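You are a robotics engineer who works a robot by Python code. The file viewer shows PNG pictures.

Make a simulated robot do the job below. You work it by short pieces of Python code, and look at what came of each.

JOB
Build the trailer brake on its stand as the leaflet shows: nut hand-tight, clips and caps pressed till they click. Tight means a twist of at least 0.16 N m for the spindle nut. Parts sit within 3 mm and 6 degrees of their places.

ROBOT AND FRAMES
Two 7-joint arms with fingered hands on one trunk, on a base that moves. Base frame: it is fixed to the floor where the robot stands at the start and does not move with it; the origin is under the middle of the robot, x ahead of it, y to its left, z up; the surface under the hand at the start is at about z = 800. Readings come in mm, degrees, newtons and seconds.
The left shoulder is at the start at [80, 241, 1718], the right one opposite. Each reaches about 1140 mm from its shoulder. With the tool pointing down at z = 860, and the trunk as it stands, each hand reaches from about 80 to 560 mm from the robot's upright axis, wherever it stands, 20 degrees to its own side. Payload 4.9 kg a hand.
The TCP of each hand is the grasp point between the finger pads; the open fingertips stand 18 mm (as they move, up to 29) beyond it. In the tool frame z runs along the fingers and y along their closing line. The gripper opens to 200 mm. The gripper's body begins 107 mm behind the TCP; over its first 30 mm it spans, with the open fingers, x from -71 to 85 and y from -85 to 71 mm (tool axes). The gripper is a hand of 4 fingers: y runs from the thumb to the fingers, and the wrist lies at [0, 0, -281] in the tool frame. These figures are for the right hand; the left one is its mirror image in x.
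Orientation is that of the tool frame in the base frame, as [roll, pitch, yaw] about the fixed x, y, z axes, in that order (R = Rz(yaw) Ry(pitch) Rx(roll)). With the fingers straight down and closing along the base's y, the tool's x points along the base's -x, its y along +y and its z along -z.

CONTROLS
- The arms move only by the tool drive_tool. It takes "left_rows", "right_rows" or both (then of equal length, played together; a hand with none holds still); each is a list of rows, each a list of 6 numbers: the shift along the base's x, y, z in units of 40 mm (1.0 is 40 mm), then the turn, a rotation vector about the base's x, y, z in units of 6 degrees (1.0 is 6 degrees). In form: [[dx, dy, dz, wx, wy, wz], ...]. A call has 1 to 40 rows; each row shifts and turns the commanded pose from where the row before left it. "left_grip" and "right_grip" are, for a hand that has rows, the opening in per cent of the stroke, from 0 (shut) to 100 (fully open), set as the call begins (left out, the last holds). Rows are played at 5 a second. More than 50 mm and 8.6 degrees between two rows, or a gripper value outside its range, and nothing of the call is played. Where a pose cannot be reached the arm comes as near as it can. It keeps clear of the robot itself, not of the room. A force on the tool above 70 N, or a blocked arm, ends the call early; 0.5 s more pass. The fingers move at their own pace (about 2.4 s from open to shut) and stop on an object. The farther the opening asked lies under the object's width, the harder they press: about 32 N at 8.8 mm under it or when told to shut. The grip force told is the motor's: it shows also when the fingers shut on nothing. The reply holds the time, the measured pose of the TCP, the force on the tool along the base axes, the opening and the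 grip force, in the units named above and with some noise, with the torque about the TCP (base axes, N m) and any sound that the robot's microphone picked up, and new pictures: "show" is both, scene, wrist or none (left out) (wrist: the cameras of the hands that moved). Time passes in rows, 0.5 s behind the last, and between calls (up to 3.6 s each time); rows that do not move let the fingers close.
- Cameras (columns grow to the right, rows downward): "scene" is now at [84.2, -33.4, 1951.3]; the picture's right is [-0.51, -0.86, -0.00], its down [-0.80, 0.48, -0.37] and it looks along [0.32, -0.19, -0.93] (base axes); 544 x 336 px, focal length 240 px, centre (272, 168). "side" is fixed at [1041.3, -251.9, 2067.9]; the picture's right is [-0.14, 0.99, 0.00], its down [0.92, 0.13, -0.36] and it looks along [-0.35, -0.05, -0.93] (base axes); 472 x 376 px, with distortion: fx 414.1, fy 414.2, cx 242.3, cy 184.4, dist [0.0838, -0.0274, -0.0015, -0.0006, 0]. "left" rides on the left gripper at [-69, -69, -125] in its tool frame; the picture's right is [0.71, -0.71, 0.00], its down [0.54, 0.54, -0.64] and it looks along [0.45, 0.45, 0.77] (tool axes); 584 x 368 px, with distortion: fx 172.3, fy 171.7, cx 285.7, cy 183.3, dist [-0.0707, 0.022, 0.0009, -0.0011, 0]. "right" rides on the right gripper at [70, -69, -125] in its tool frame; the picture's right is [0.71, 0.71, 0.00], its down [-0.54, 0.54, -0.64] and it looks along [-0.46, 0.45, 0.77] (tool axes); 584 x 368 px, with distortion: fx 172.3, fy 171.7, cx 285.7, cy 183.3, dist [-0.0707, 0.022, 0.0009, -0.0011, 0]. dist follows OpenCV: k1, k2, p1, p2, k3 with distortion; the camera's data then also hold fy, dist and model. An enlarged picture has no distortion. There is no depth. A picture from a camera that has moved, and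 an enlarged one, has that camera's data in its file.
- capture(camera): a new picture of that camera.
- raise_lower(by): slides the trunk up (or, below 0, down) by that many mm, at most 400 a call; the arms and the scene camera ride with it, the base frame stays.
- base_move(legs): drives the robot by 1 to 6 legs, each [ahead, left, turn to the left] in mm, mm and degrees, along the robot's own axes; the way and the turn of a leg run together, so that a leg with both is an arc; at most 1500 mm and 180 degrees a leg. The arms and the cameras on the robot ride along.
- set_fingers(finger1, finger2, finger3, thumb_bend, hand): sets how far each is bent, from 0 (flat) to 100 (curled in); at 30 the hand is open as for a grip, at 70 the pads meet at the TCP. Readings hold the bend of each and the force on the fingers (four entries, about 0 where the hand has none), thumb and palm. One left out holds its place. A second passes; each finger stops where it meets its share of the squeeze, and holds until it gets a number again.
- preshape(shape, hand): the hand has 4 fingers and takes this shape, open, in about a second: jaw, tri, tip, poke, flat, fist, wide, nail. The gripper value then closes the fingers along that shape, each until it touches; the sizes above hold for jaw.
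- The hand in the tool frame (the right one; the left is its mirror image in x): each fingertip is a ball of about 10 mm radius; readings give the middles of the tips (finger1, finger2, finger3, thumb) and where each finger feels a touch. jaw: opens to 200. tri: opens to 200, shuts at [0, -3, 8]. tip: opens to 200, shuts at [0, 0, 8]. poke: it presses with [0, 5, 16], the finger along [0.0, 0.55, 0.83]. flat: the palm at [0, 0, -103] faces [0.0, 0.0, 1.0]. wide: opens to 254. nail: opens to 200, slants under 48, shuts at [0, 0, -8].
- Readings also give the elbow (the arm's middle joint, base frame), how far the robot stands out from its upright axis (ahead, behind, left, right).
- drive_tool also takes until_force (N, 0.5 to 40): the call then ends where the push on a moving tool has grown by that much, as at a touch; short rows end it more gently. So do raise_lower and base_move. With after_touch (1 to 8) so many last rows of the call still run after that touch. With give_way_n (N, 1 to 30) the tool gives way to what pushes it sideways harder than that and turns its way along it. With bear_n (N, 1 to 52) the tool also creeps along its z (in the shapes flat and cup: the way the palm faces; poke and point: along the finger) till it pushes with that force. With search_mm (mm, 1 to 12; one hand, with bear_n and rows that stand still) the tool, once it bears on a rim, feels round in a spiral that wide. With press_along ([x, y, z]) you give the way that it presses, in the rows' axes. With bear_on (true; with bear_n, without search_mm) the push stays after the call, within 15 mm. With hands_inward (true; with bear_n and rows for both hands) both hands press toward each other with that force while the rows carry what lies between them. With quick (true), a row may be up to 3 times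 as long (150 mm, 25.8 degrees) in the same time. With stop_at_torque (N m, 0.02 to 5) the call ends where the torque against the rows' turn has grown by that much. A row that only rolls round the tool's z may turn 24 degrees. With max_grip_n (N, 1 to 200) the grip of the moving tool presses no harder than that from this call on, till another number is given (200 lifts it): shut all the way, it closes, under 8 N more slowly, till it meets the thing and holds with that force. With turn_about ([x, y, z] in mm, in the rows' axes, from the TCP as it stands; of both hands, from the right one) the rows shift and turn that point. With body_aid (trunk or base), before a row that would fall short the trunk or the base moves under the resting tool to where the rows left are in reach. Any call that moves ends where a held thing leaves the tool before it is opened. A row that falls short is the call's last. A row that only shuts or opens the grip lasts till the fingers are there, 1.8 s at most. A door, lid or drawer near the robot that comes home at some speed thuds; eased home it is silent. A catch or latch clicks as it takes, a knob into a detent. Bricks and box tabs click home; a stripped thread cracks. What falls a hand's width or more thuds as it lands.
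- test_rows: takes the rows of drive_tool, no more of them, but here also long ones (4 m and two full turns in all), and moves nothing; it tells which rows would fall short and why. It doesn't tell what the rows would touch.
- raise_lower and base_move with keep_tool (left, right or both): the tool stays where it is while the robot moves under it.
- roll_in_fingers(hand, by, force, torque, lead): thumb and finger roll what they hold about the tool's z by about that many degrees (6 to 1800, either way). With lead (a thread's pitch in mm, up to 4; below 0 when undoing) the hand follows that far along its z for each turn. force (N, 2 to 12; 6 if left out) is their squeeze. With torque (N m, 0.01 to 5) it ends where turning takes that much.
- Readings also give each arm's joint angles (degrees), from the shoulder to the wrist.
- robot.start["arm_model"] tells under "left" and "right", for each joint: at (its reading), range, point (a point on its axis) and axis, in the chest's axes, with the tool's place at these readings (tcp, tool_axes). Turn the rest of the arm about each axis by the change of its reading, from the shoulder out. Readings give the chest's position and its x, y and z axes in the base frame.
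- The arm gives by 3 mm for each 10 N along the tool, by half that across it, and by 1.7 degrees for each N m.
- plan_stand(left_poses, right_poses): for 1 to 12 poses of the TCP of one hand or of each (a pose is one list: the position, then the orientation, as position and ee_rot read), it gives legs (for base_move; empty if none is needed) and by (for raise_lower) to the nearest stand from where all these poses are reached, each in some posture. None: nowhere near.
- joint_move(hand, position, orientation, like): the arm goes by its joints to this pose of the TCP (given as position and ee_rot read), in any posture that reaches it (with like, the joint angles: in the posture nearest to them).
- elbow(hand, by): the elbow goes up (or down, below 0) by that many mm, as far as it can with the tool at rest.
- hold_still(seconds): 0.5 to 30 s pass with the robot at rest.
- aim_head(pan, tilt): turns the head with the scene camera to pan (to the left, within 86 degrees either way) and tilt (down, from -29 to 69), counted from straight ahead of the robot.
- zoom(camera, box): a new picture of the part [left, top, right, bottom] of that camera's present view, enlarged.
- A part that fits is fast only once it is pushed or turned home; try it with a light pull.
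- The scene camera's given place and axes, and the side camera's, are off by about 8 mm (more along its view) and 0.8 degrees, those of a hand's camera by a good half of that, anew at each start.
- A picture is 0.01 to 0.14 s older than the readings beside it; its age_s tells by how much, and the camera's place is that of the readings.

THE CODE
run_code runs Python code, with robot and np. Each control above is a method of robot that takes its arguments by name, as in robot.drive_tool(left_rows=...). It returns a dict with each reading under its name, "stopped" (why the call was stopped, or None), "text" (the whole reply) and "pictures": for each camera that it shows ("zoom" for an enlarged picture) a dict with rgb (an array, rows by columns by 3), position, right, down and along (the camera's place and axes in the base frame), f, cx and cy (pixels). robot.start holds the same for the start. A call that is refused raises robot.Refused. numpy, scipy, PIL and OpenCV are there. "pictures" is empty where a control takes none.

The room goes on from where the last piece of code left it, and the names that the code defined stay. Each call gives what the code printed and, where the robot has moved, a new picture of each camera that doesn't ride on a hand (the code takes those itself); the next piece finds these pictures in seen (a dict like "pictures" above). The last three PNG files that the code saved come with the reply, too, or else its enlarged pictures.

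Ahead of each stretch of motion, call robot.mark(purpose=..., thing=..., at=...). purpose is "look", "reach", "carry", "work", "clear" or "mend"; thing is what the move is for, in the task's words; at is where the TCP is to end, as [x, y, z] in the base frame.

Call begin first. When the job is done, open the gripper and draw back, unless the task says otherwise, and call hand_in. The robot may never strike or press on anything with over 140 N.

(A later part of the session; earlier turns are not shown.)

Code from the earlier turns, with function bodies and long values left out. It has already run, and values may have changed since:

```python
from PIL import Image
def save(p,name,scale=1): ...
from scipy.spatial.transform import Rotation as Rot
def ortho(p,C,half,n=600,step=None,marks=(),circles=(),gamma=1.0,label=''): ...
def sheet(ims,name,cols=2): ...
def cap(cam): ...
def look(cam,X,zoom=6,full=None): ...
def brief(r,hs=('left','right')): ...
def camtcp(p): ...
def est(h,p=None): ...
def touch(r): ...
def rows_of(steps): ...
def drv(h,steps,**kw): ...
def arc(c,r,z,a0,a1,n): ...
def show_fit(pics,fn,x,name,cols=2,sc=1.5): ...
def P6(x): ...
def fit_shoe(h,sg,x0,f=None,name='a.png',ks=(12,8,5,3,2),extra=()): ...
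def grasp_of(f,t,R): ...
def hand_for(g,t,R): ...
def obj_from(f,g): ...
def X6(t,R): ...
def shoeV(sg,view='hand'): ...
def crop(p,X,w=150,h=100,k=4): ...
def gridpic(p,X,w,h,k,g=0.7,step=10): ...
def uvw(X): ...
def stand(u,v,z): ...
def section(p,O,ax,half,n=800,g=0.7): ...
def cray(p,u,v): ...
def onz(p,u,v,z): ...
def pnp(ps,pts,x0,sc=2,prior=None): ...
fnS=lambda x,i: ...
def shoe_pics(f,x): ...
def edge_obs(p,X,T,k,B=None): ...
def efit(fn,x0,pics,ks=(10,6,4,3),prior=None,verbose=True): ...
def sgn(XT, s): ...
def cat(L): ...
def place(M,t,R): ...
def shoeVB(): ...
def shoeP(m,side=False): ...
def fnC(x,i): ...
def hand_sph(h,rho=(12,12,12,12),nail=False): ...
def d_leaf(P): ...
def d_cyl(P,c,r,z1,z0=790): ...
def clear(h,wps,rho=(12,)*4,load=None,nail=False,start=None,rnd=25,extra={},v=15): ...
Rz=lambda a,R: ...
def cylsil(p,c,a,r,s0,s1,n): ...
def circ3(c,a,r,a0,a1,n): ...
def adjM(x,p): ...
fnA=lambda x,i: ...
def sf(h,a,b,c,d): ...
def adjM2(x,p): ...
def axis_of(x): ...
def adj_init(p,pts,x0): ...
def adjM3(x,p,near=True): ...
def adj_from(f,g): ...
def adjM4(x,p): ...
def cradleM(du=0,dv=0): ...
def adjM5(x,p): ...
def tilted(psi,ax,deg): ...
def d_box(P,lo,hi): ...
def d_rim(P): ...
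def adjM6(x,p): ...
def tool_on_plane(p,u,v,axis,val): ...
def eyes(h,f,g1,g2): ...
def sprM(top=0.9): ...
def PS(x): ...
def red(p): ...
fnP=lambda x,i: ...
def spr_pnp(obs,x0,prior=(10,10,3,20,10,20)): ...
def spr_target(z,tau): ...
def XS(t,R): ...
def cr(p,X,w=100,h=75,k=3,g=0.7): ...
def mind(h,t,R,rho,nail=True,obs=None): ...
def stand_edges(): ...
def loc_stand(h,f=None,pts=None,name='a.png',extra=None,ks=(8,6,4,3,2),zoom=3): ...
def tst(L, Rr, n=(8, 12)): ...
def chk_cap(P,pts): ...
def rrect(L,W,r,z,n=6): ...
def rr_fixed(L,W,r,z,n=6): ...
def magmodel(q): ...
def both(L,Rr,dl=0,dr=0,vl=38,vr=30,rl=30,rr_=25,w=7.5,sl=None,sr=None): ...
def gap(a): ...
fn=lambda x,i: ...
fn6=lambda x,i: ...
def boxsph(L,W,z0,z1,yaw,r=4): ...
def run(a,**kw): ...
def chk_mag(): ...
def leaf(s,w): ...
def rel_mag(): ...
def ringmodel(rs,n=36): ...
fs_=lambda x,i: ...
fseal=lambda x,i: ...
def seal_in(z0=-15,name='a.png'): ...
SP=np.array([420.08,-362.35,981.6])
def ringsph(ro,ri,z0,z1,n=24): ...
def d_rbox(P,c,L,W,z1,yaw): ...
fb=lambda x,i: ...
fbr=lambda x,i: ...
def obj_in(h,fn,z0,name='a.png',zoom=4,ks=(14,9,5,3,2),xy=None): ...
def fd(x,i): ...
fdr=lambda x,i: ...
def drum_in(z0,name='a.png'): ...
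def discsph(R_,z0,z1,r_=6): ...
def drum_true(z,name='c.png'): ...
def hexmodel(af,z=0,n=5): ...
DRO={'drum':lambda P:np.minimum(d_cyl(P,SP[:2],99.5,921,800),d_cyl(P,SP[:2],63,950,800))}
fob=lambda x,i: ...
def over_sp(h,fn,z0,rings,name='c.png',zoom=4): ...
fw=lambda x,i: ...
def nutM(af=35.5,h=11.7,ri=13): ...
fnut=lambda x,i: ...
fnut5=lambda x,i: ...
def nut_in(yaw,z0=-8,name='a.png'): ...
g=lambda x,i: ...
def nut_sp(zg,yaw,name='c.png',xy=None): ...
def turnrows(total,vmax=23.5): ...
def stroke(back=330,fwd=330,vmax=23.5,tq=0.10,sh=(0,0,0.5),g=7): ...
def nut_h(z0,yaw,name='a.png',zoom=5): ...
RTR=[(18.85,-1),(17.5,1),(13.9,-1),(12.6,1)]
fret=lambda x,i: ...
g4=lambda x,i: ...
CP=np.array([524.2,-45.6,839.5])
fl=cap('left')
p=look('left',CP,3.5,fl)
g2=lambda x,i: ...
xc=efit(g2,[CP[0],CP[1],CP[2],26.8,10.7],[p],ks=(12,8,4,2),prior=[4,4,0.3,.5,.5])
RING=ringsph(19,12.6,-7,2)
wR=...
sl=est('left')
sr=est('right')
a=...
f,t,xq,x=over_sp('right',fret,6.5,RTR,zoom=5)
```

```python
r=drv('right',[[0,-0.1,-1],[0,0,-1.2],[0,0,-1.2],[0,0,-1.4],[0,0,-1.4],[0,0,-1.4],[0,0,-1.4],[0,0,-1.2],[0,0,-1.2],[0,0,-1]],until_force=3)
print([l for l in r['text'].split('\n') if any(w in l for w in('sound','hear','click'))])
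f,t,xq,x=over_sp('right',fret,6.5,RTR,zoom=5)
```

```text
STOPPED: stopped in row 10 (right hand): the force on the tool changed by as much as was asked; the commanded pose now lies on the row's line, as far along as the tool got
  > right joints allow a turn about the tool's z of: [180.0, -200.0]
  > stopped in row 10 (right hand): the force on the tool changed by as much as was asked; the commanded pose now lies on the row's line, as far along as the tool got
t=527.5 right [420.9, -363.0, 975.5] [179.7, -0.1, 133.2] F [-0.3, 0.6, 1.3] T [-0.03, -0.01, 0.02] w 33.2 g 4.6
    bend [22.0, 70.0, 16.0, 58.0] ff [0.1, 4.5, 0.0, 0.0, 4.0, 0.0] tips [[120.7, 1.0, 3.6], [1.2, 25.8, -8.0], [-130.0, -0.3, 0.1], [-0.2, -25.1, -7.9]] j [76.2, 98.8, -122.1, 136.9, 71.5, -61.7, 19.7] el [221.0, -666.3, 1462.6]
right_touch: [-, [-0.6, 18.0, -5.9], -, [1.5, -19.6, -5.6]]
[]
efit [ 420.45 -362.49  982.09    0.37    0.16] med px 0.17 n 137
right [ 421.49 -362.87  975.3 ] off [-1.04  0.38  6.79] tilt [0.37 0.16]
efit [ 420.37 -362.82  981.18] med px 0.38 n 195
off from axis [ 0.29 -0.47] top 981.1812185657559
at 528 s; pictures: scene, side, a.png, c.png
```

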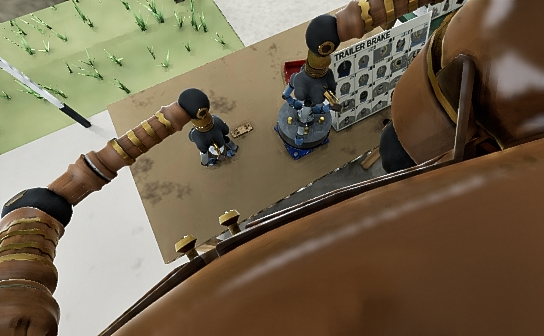

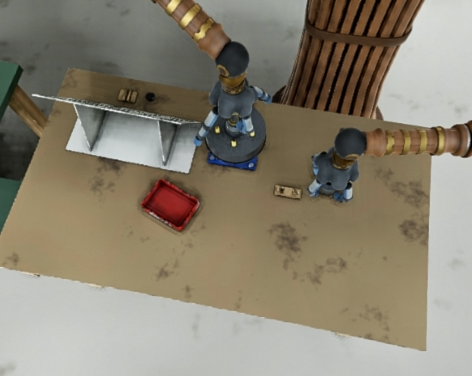

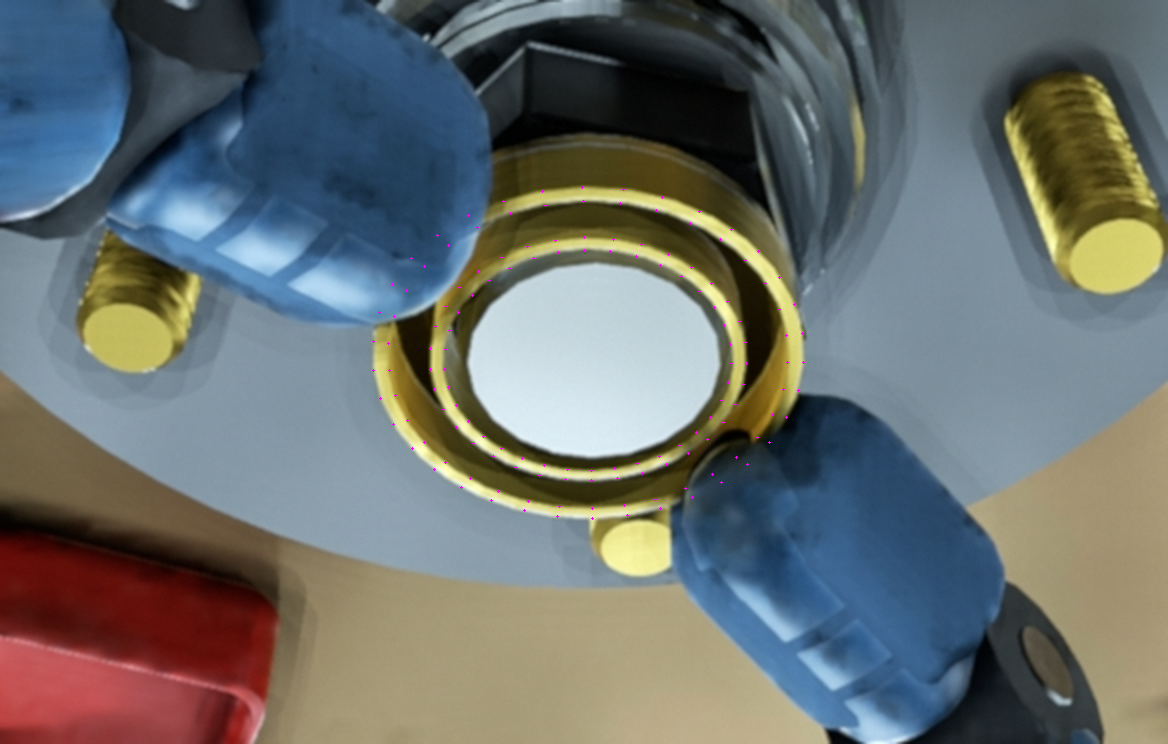

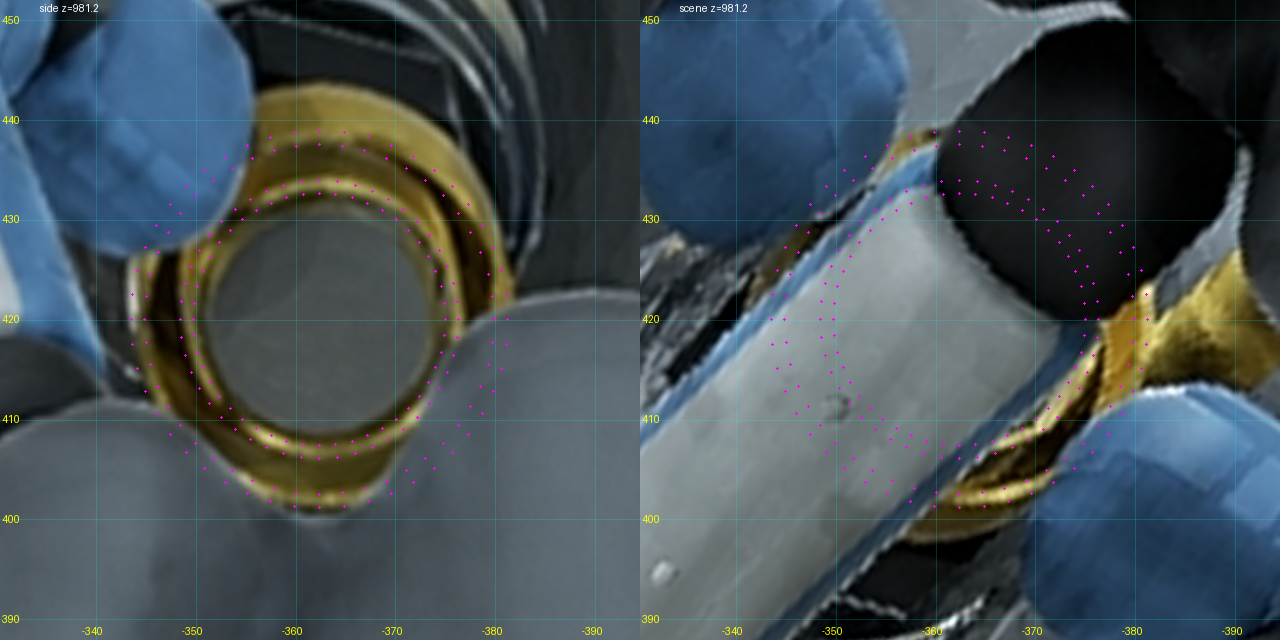

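```python
robot.mark(purpose='work',thing='nut retainer',at=[420.5,-362.7,973])
def snd(r): print([l for l in r['text'].split('\n') if any(w in l.lower() for w in('sound','hear','click','snap','micro'))])
r=drv('right',[[0,0,0],[0,0,0]]+[[0,0,-1]]*6,right_grip=0,max_grip_n=15,until_force=14); snd(r)
f,t,xq,x=over_sp('right',fret,6.8,RTR,zoom=5)
```

```text
> right joints allow a turn about the tool's z of: [180.0, -200.0]
  > heard: snap
t=529.5 right [421.1, -363.0, 972.6] [179.7, -0.1, 133.2] F [-2.8, -2.9, 11.7] T [-0.05, 0.02, 0.02] w 33.8 g 15.1
    bend [25.0, 70.0, 26.0, 58.0] ff [0.0, 15.1, 0.1, 0.0, 18.8, 0.1] tips [[116.5, 0.0, 5.8], [-0.4, 25.0, -9.7], [-115.9, -0.1, 5.5], [0.5, -25.4, -9.0]] j [76.1, 98.5, -122.3, 136.8, 71.2, -61.8, 19.8] el [221.1, -664.4, 1458.0]
right_touch: [-, [-1.3, 18.0, -4.6], -, [1.6, -18.8, -3.6]]
['heard: snap']
efit [ 419.17 -360.81  981.14    0.35    0.01] med px 0.22 n 133
right [ 420.25 -361.3   973.34] off [-1.08  0.48  7.79] tilt [0.35 0.01]
efit [ 420.17 -362.14  980.51] med px 0.56 n 175
off from axis [0.09 0.21] top 980.5108202281478
at 530 s; pictures: scene, side, a.png, c.png
```

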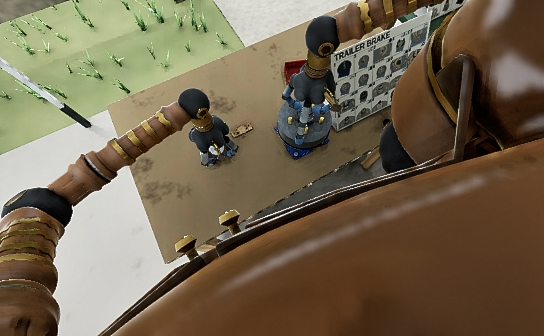

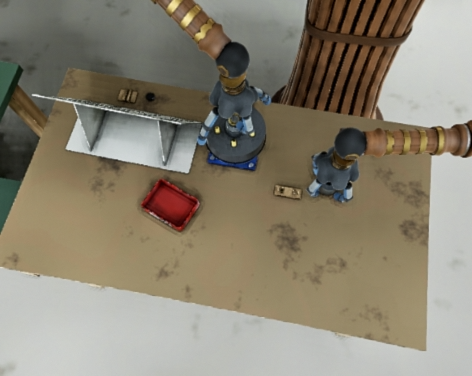

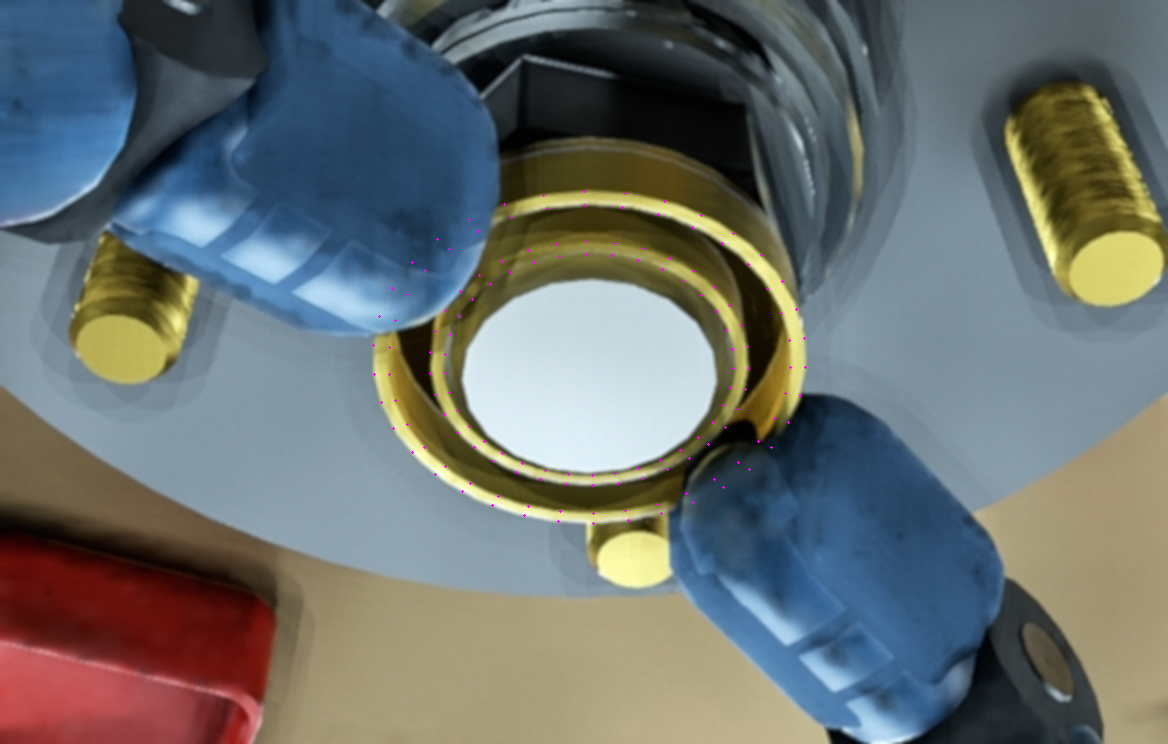

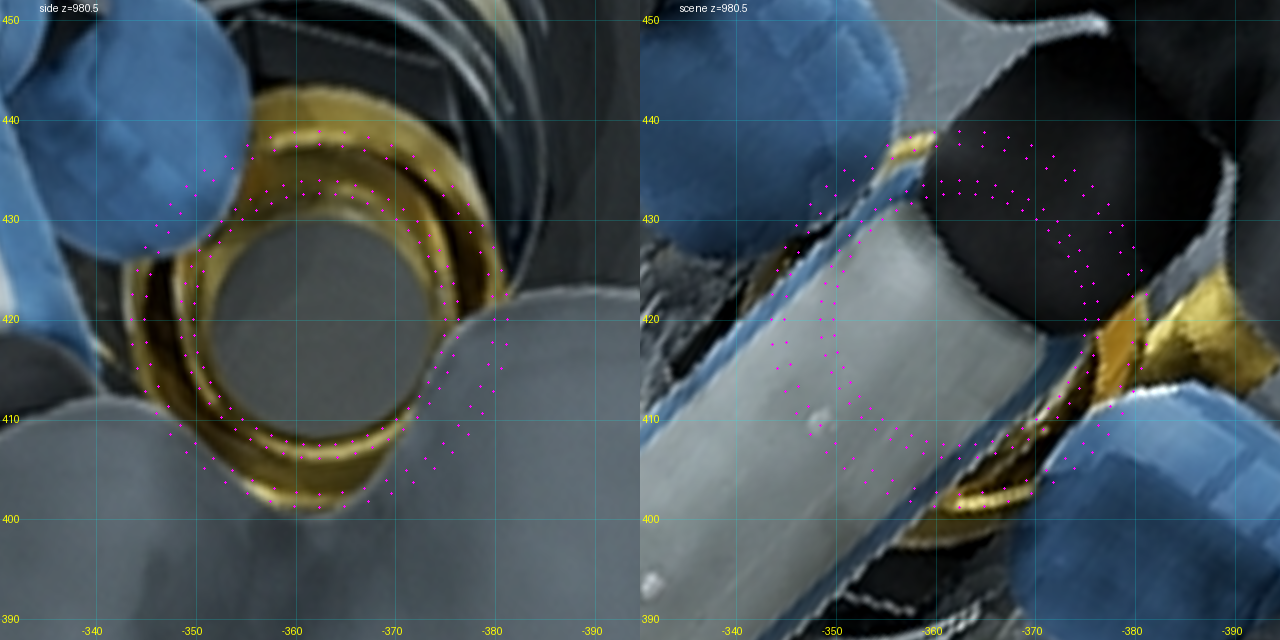

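```python
CPR=[(27.05,0),(10.8,0)]
fcap=lambda x,i:place(cat([arc([0,0],27.05,0,0,350,36),arc([0,0],10.8,0,0,350,36)]),*P6(list(x)+[0]))
f,t,xq=obj_in('left',fcap,7,zoom=3)
d=xq[:2]-t[:2]
robot.mark(purpose='work',thing='nut retainer (light pull), grease cap (grip)',at=[420.5,-362.7,974])
r=run(dict(right_rows=rows_of([[0,0,0],[-0.1,-0.1,1.5],[-0.1,-0.1,1.5],[0,0,1.2],[0,0,0],[0,0,0]]),left_rows=rows_of([[d[0],d[1],0]]+[[0,0,0]]*5)),left_grip=0,max_grip_n=15); snd(r)
f,t,xq=obj_in('left',fcap,7,zoom=3,name='b.png')
f,t,xq,x=over_sp('right',fret,6.8,RTR,zoom=5)
```

```text
efit [524.08 -45.41 838.52   0.03  -0.02] med px 0.08 n 77
left [523.47 -45.77 832.1 ] off [0.61 0.36 6.42] tilt [ 0.03 -0.02]
  > left joints allow a turn about the tool's z of: [220.0, -170.0]
  > right joints allow a turn about the tool's z of: [180.0, -200.0]
t=532.1 left [526.4, -47.1, 833.3] [179.9, 0.0, 41.9] F [0.4, -0.2, 0.3] T [0.02, 0.02, 0.0] w 55.8 g 15.2
    bend [59.0, 60.0, 60.0, 59.0] ff [12.2, 12.9, 12.7, 0.0, 12.8, 0.1] tips [[-37.3, -0.1, 6.5], [-0.4, 35.2, 6.8], [34.8, -0.3, 8.8], [-0.1, -37.5, 8.1]] j [25.1, 53.6, -99.6, 101.7, 52.5, -89.2, 31.8] el [418.1, 354.5, 1142.3]
t=532.1 right [420.1, -363.7, 973.6] [179.7, -0.1, 133.3] F [-0.5, 1.1, 0.3] T [0.0, 0.0, 0.05] w 32.3 g 14.9
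    bend [26.0, 70.0, 26.0, 58.0] ff [0.0, 12.5, 0.1, 0.2, 12.6, 0.0] tips [[115.1, -0.1, 6.5], [-0.4, 25.0, -9.7], [-115.9, -0.1, 5.5], [-0.2, -25.3, -8.0]] j [76.2, 98.6, -122.2, 136.9, 71.3, -61.8, 19.7] el [220.2, -667.0, 1459.3]
left_touch: [[-30.6, -0.2, 7.5], [-0.4, 29.3, 7.0], [27.9, 1.4, 8.3], [0.6, -30.0, 7.3]]
right_touch: [-, [-1.1, 19.3, -3.9], -, [0.3, -18.1, -5.1]]
[]
efit [524.29 -46.4  840.95  -0.38  -0.26] med px 0.06 n 77
left [525.21 -46.38 834.07] off [-0.92 -0.03  6.87] tilt [-0.38 -0.26]
efit [ 418.98 -360.82  980.88    0.25    0.06] med px 0.21 n 131
right [ 419.98 -361.39  973.86] off [-1.    0.57  7.02] tilt [0.25 0.06]
efit [ 420.02 -362.14  980.07] med px 0.56 n 168
off from axis [-0.06  0.21] top 980.0698351545432
at 532 s; pictures: scene, side, b.png, a.png, c.png
```

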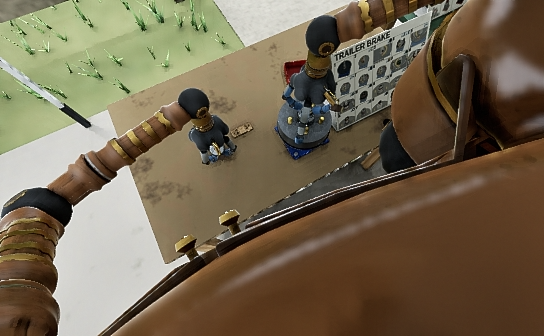

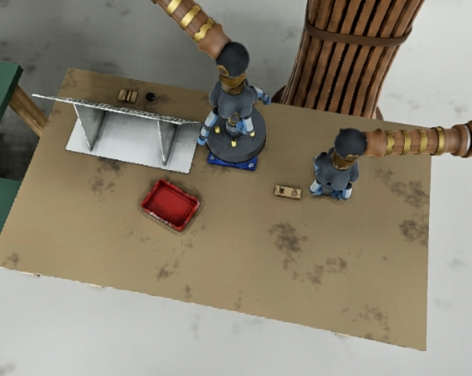

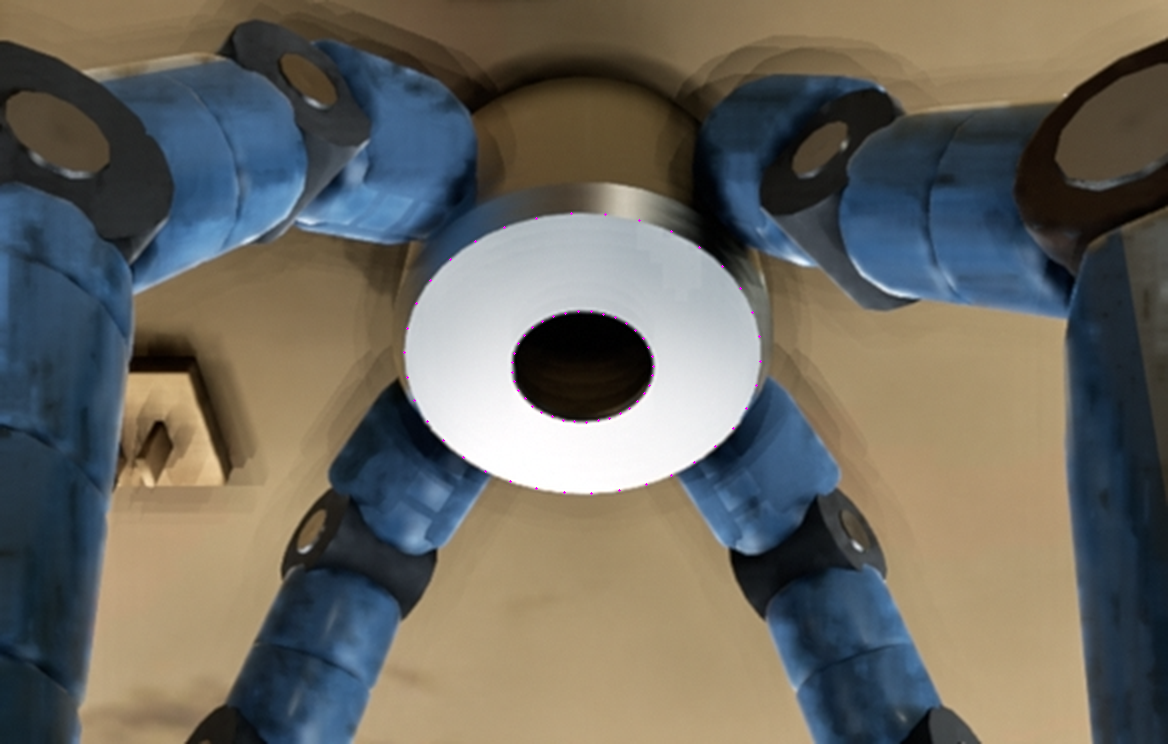

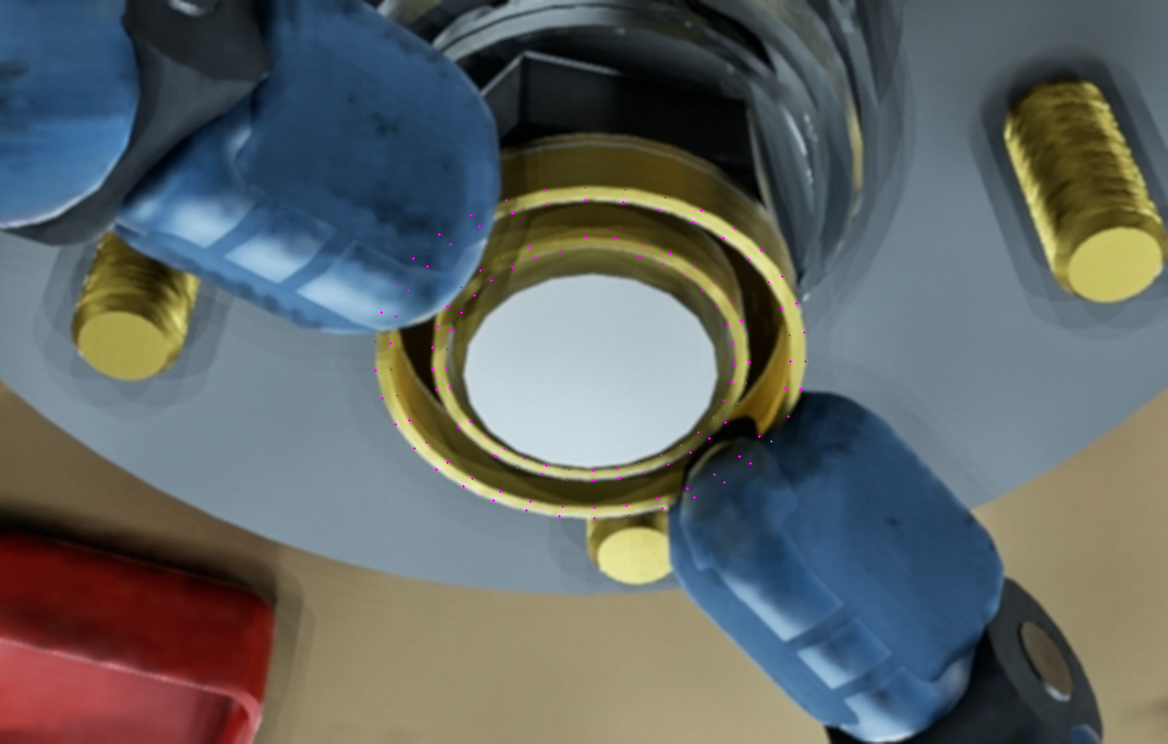

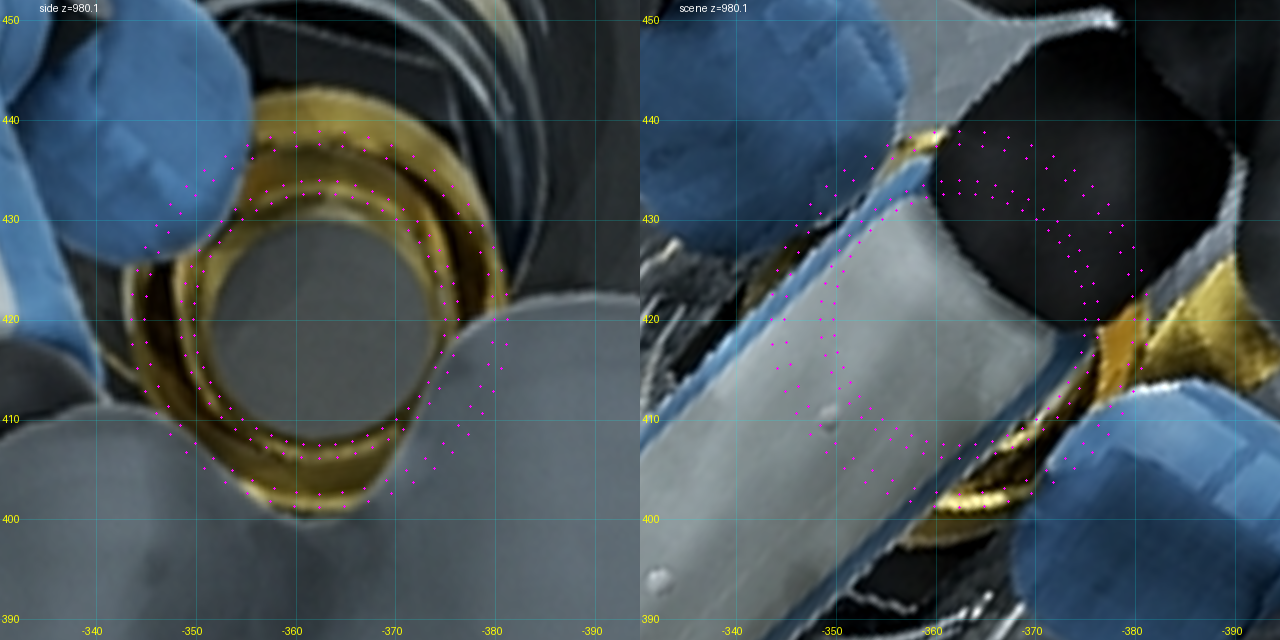

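```python
r=drv('right',[[0,0,1.2],[0,0,0],[0,0,0]]); snd(r)
f,t,xq,x=over_sp('right',fret,6.8,RTR,zoom=5)
```

```text
> right joints allow a turn about the tool's z of: [180.0, -200.0]
t=532.8 right [420.8, -364.7, 975.0] [179.7, -0.2, 133.2] F [-3.2, 2.3, -1.5] T [-0.03, 0.0, 0.0] w 31.6 g 15.1
    bend [26.0, 70.0, 26.0, 59.0] ff [0.0, 11.1, 0.0, 0.0, 11.3, 0.0] tips [[115.1, -0.1, 6.5], [0.8, 25.8, -7.4], [-115.9, -0.1, 5.5], [-0.2, -25.3, -8.0]] j [76.2, 98.7, -122.1, 136.9, 71.5, -61.8, 19.6] el [224.2, -666.7, 1461.6]
left_touch: [[-30.0, -1.3, 7.2], [-0.6, 28.9, 6.8], [27.8, 1.0, 8.7], [1.8, -30.2, 7.7]]
right_touch: [-, [-1.2, 18.8, -4.0], -, [1.2, -18.5, -3.3]]
[]
efit [ 420.4  -360.61  981.94    0.32   -0.05] med px 0.23 n 134
right [ 421.47 -361.46  975.77] off [-1.06  0.85  6.17] tilt [ 0.32 -0.05]
efit [ 420.   -362.1   980.02] med px 0.60 n 187
off from axis [-0.08  0.25] top 980.0211333347188
at 533 s; pictures: scene, side, a.png, c.png
```

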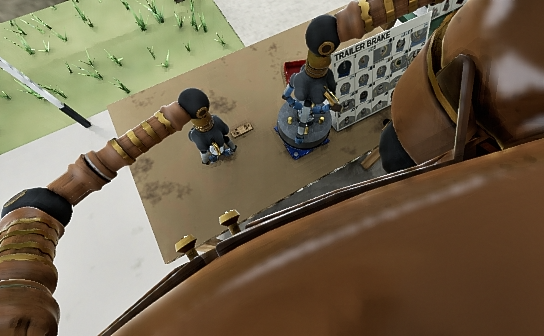

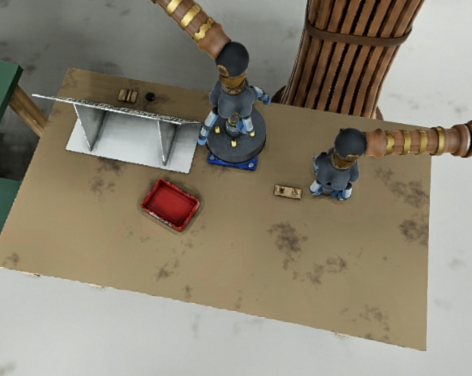

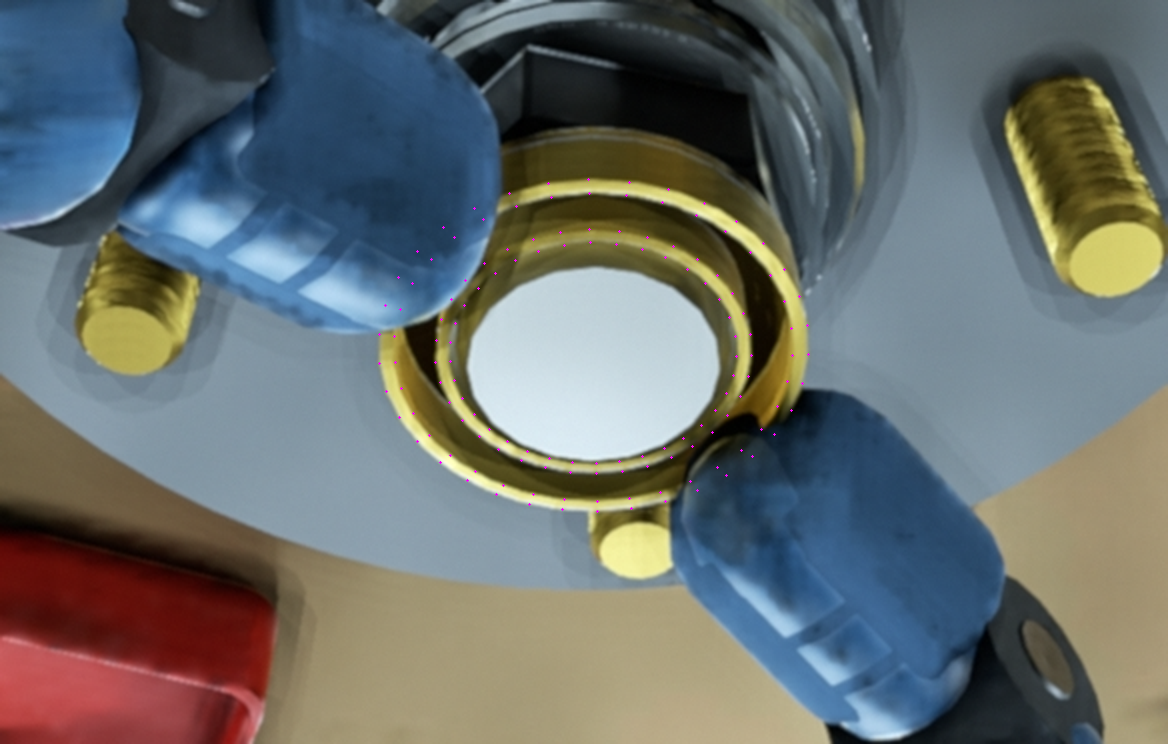

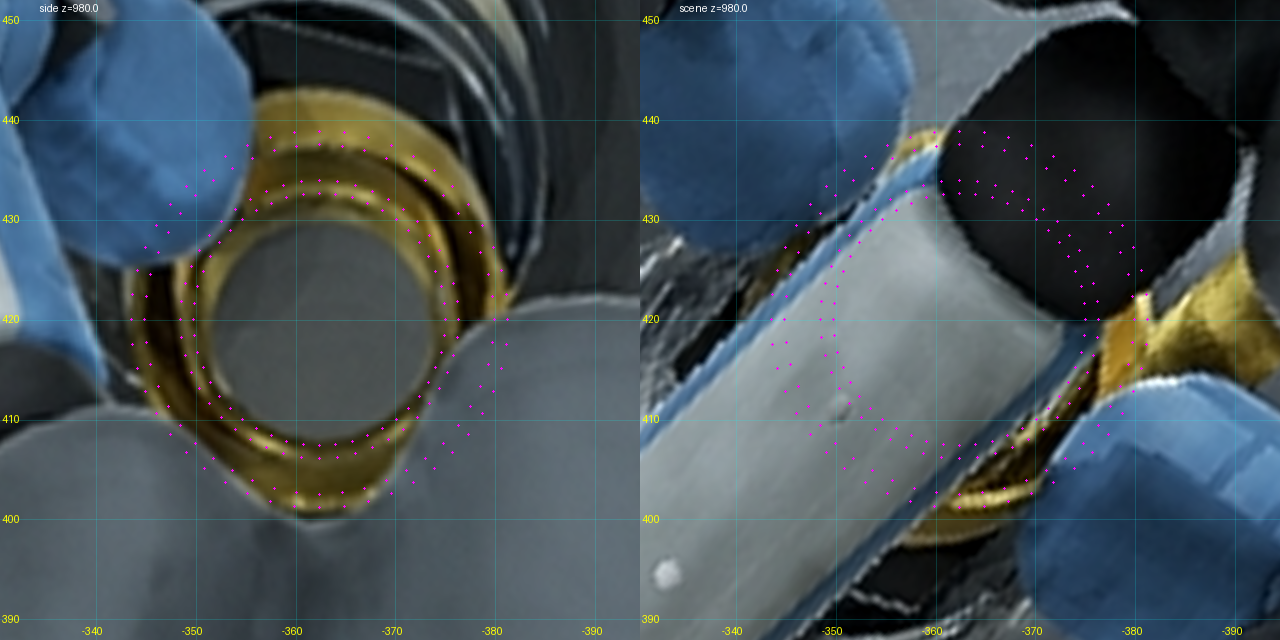

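```python
robot.mark(purpose='clear',thing='nut retainer',at=[420.5,-363,1015])
r=brief(robot.preshape(shape='jaw',hand='right'),['right']); touch(r)
PG=np.array([282,-687,811.7])
sl=est('left'); sr=est('right')
wR=[((sr[0][0]-2,sr[0][1],1018),133),((365,-430,1015),133),((295,-620,975),133),((PG[0],PG[1],905),133),((PG[0],PG[1],852),133)]
clear('right',wR[:2],rho=(110,)*4,extra=DRO,rnd=25); print()
clear('right',wR,rho=(60,)*4,extra=DRO,rnd=25); print()
CAPS=np.vstack([ringsph(29.5,24,-7,-1),ringsph(29.5,24,26,32)])
wL=[((sl[0][0],sl[0][1]-3,930),42),((475,-240,1045),42),((SP[0]+0.9,SP[1],1045),42),((SP[0]+0.9,SP[1],1021),42)]
clear('left',wL,rho=(37,)*4,load=CAPS,extra=DRO,rnd=30)
a=both(wL,wR,dl=2,dr=0,vl=30,vr=30,rl=30,rr_=25,sl=sl,sr=sr); gap(a)
print(robot.test_rows(**a)['text'])
```

```text
t=533.7 right [420.9, -364.9, 975.7] [179.7, -0.1, 133.2] F [-0.7, -1.4, -0.5] T [0.0, -0.02, 0.01] w 191.1 g 0.1
    bend [30.0, 32.0, 30.0, 33.0] ff [0.0, 0.1, 0.0, 0.1, 0.0, 0.0] tips [[110.2, -0.5, 7.3], [-0.2, 104.0, 9.3], [-110.2, -0.2, 8.2], [-0.1, -103.2, 9.9]] j [76.3, 98.8, -122.0, 136.9, 71.6, -61.8, 19.5] el [224.2, -666.7, 1461.6]
left_touch: [[-30.4, -0.9, 7.1], [-1.6, 29.2, 6.6], [28.3, 0.4, 8.1], [1.4, -29.4, 7.0]]
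('hand', 'leaf') 3.5 tcp [ 382. -410. 1016.] pt [-110.    0.    8.]
('hand', 'spindle') 17.7 tcp [ 365. -430. 1015.] pt [  0. 110.   8.]
('hand', 'shoes') 57.6 tcp [ 422. -364.  976.] pt [110.   0.   8.]
('hand', 'pins') 72.9 tcp [ 422. -364.  976.] pt [  0. 110.   8.]
('hand', 'drum') 36.4 tcp [ 422. -364.  976.] pt [   0. -110.    8.]

('hand', 'leaf') 33.2 tcp [ 282. -687.  852.] pt [ 0. 60.  8.]
('hand', 'spindle') 14.9 tcp [ 377. -416. 1016.] pt [ 0. 60.  8.]
('hand', 'shoes') 57.5 tcp [ 422. -364.  976.] pt [-60.   0.   8.]
('hand', 'pins') 64.2 tcp [ 422. -364.  976.] pt [-60.   0.   8.]
('hand', 'drum') 6.3 tcp [ 422. -364.  976.] pt [  0. -60.   8.]

('hand', 'leaf') 73.5 tcp [ 421. -362. 1021.] pt [  0.  74. -50.]
('hand', 'spindle') 28.1 tcp [ 421. -362. 1021.] pt [-37.   0.   8.]
('hand', 'shoes') 108.7 tcp [ 421. -362. 1021.] pt [37.  0.  8.]
('hand', 'pins') 109.4 tcp [ 421. -362. 1021.] pt [ 0. 37.  8.]
('hand', 'drum') 52.0 tcp [ 421. -362. 1021.] pt [-37.   0.   8.]
('load', 'leaf') 109.1 tcp [ 421. -362. 1021.] pt [-13.  23.  29.]
('load', 'spindle') 13.6 tcp [ 421. -362. 1021.] pt [-19. -19.  29.]
('load', 'shoes') 102.4 tcp [ 421. -362. 1021.] pt [26.  7. 29.]
('load', 'pins') 95.3 tcp [ 421. -362. 1021.] pt [-19.  19.  29.]
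('load', 'drum') 39.0 tcp [ 421. -362. 1021.] pt [27.  0. 29.]
rows 20 18
gap [334, 334, 354, 382, 410, 436, 446, 450, 454, 458, 462, 465, 462, 454, 443, 419, 389, 360, 353, 353]
every row is in reach
left fingertips at the last pose, as now bent (base frame): [[393.0, -387.0, 1014.0], [444.0, -388.0, 1014.0], [447.0, -338.0, 1013.0], [396.0, -334.0, 1013.0]]
right fingertips at the last pose, as now bent (base frame): [[206.0, -607.0, 842.0], [360.0, -613.0, 842.0], [356.0, -767.0, 842.0], [201.0, -761.0, 843.0]]
at 534 s; pictures: scene, side
```

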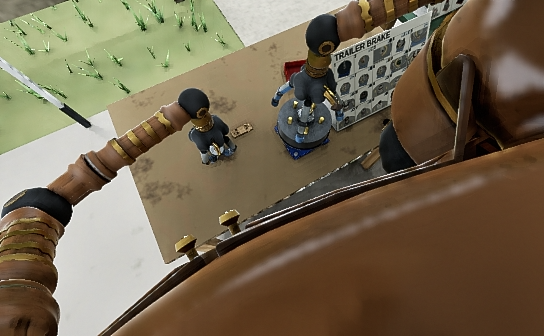

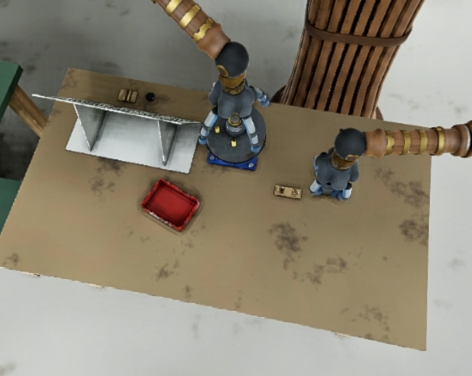

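```python
wR[0]=((sr[0][0]-4,sr[0][1]+2,1020),133); wR[1]=((360,-425,1018),133)
a=both(wL,wR,dl=2,dr=0,vl=30,vr=29,rl=30,rr_=25,sl=sl,sr=sr)
robot.mark(purpose='carry',thing='grease cap',at=[421,-362,1021])
r=run(a,right_grip=22)
f,t,xq=obj_in('left',fcap,7,zoom=3)
b=look('side',[SP[0],SP[1],xq[2]-15],6); c=look('scene',[SP[0],SP[1],xq[2]-15],6)
T=np.array([SP[0],SP[1],xq[2]])
sheet([ortho(p_,T-[0,0,15],48,640,circles=[(T,27.05),(T,10.8),(T-[0,0,38.8],29.4)]) for p_ in (b,c)],'c.png')
fr=cap('right'); pr=look('right',PG,5,fr); save(pr,'b.png',2)
```

```text
rows 20 19
  > left joints allow a turn about the tool's z of: [220.0, -130.0]
  > right joints allow a turn about the tool's z of: [210.0, -140.0]
t=538.3 left [422.2, -359.7, 1021.1] [-180.0, 0.0, 41.8] F [0.1, 0.1, -1.2] T [-0.01, 0.01, 0.04] w 56.0 g 14.6
    bend [59.0, 60.0, 60.0, 59.0] ff [12.2, 12.5, 13.3, 0.0, 12.9, 0.1] tips [[-37.4, -0.6, 7.0], [-0.4, 35.2, 6.8], [34.8, -0.3, 8.8], [0.5, -37.1, 6.7]] j [-20.8, 69.2, -79.3, 83.1, 67.9, -97.4, 52.4] el [460.8, 56.2, 1263.6]
t=538.3 right [279.8, -685.6, 851.7] [179.7, -0.2, 133.2] F [-0.3, 0.2, 0.4] T [0.0, -0.05, 0.0] w 45.0 g 0.1
    bend [61.0, 61.0, 61.0, 61.0] ff [0.0, 0.1, 0.1, 0.0, 0.0, 0.1] tips [[31.3, -0.1, 7.6], [-0.6, 31.6, 8.2], [-32.1, 0.5, 8.3], [0.3, -32.1, 8.9]] j [104.7, 96.4, -136.7, 110.0, 78.4, -44.0, -35.8] el [-5.4, -681.4, 1433.9]
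left_touch: [[-30.5, -1.0, 7.3], [-1.6, 29.2, 6.8], [28.3, 0.1, 8.1], [1.5, -30.5, 7.1]]
efit [ 420.73 -358.97 1026.55   -0.44   -0.04] med px 0.16 n 77
left [ 421.51 -359.05 1019.6 ] off [-0.78  0.09  6.96] tilt [-0.44 -0.04]
at 538 s; pictures: scene, side, a.png, c.png, b.png
```

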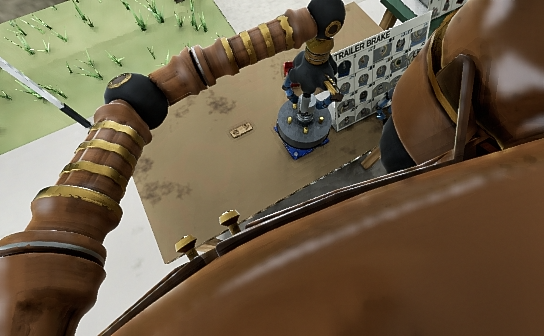

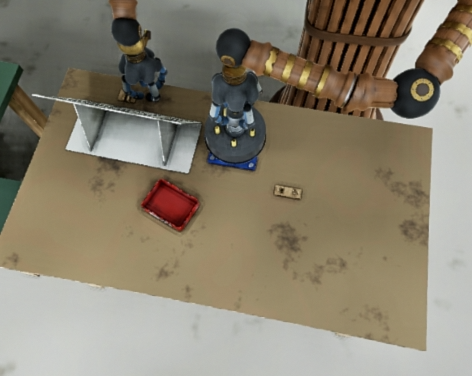

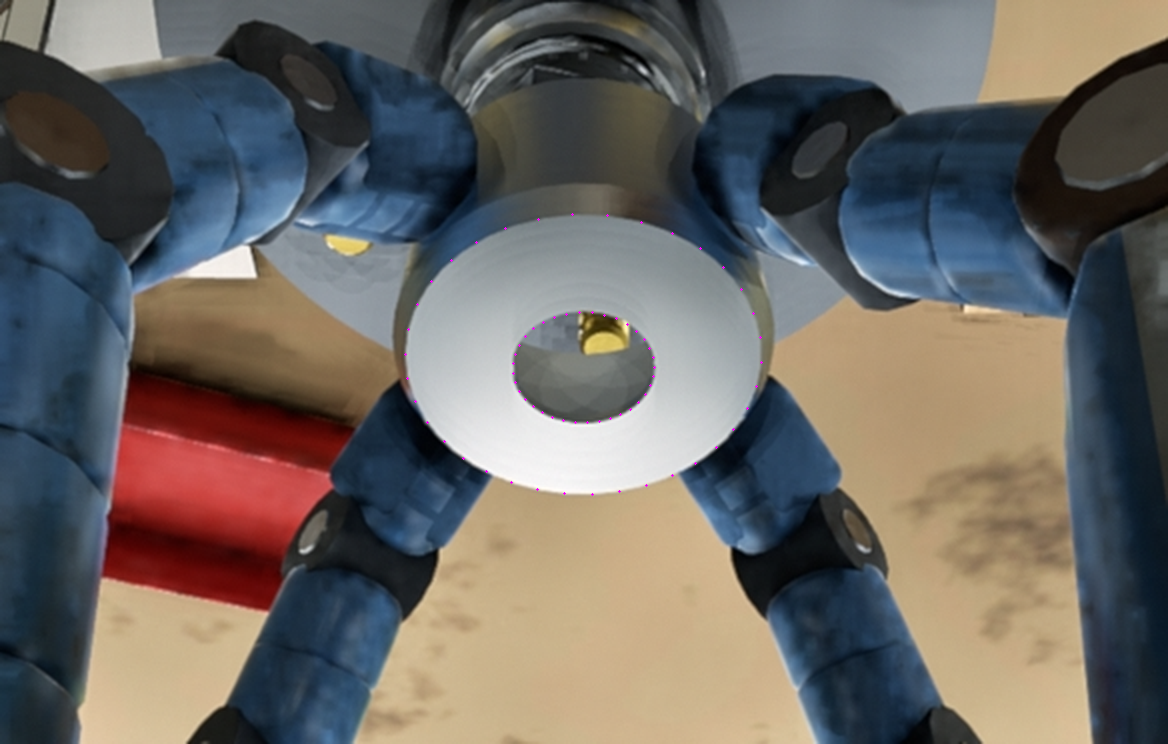

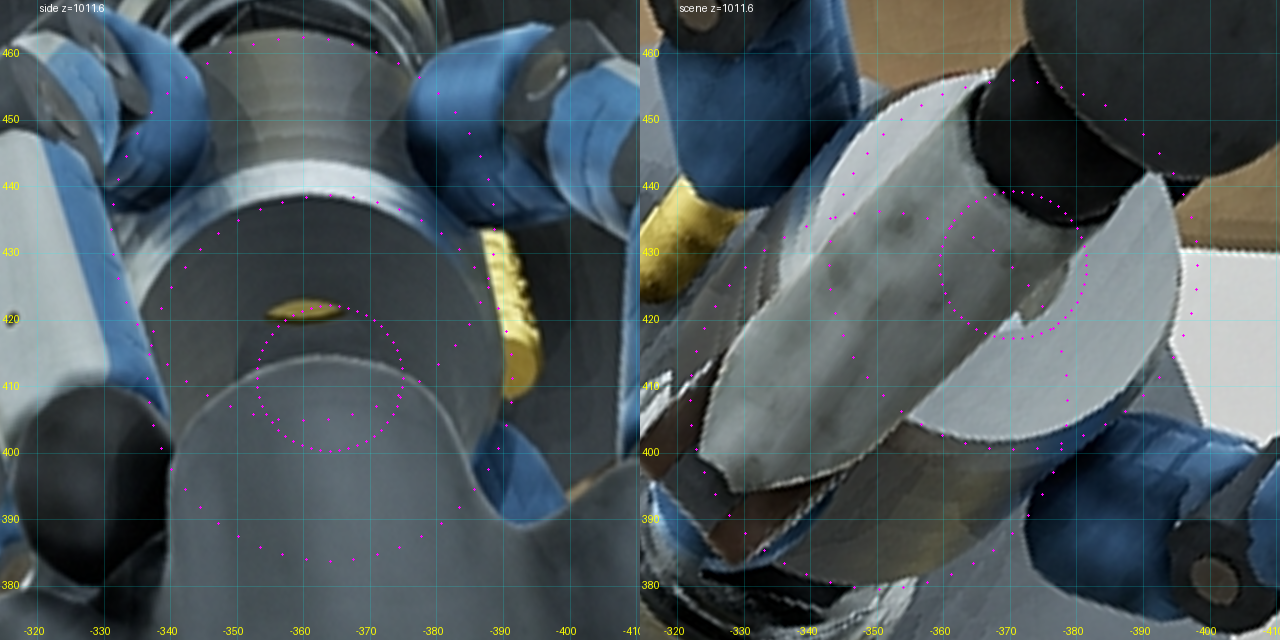

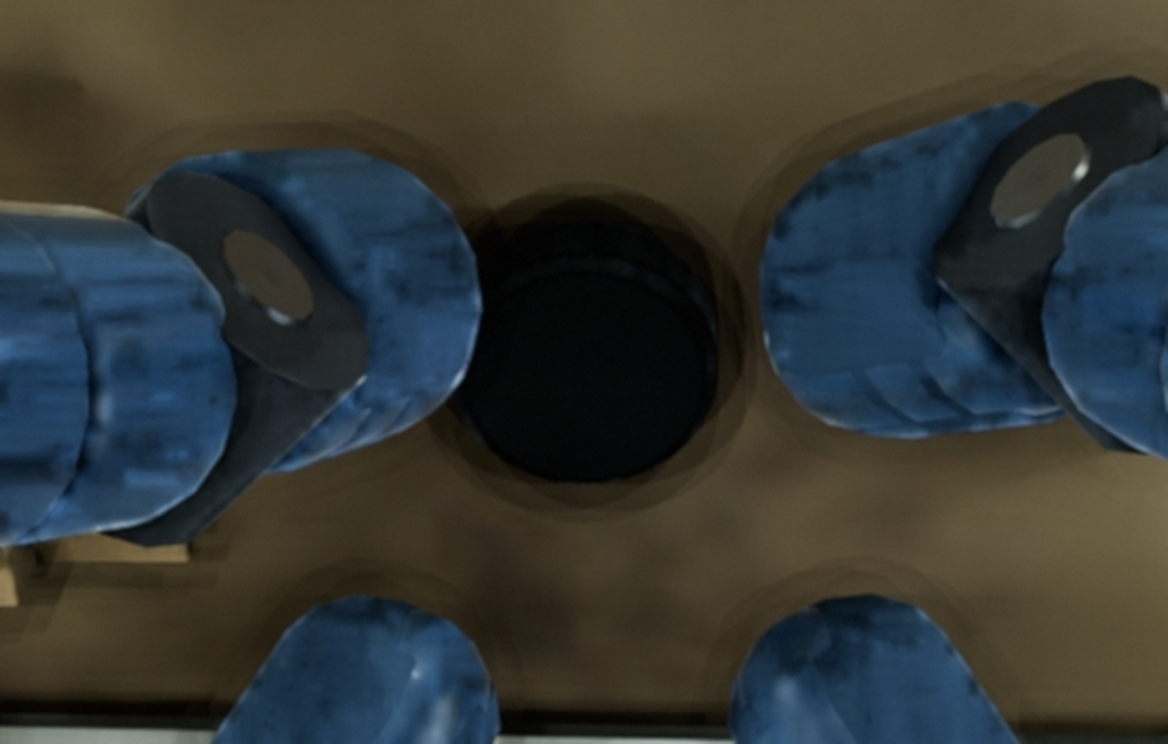

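```python
def cap_sp(z0,xy=None,name='c.png'):
    b=look('side',[SP[0],SP[1],z0-15],6); c=look('scene',[SP[0],SP[1],z0-15],6); xy=SP[:2] if xy is None else xy
    Ms=[cat([arc([0,0],27.05,0,-70,70,20),arc([0,0],29.4,-38.8,-30,45,12)]),cat([arc([0,0],27.05,0,0,350,48),arc([0,0],29.4,-38.8,130,190,12)])]
    g=lambda x,i:place(Ms[i],np.array(x[:3]),Rot.identity())
    x=efit(g,[xy[0],xy[1],z0],[b,c],ks=(10,6,4,2),prior=[3,3,1.5]); print('off',x[:2]-SP[:2],'top',x[2])
    T=np.array(x); sheet([ortho(p_,T-[0,0,15],48,640,circles=[(T,27.05),(T,10.8),(T-[0,0,38.8],29.4)]) for p_ in (b,c)],name); return x
xcp=cap_sp(1026.6,[421,-359.5])
a_=pr['rgb'].astype(float); Image.fromarray((255*np.clip(a_/90,0,1)**0.6).astype(np.uint8)).resize((1168,736),Image.LANCZOS).save('b.png')
cs=look('scene',PG,6); bs=look('side',PG,6)
sheet([ortho(p_,PG,28,600,gamma=0.45,circles=[(PG,15),(PG-[0,0,11],10.8)]) for p_ in (pr,cs,bs)],'a.png',3)
```

```text
efit [ 420.82 -359.08 1027.26] med px 0.33 n 92
off [0.74 3.27] top 1027.2639468369568
at 538 s; pictures: c.png, b.png, a.png
```

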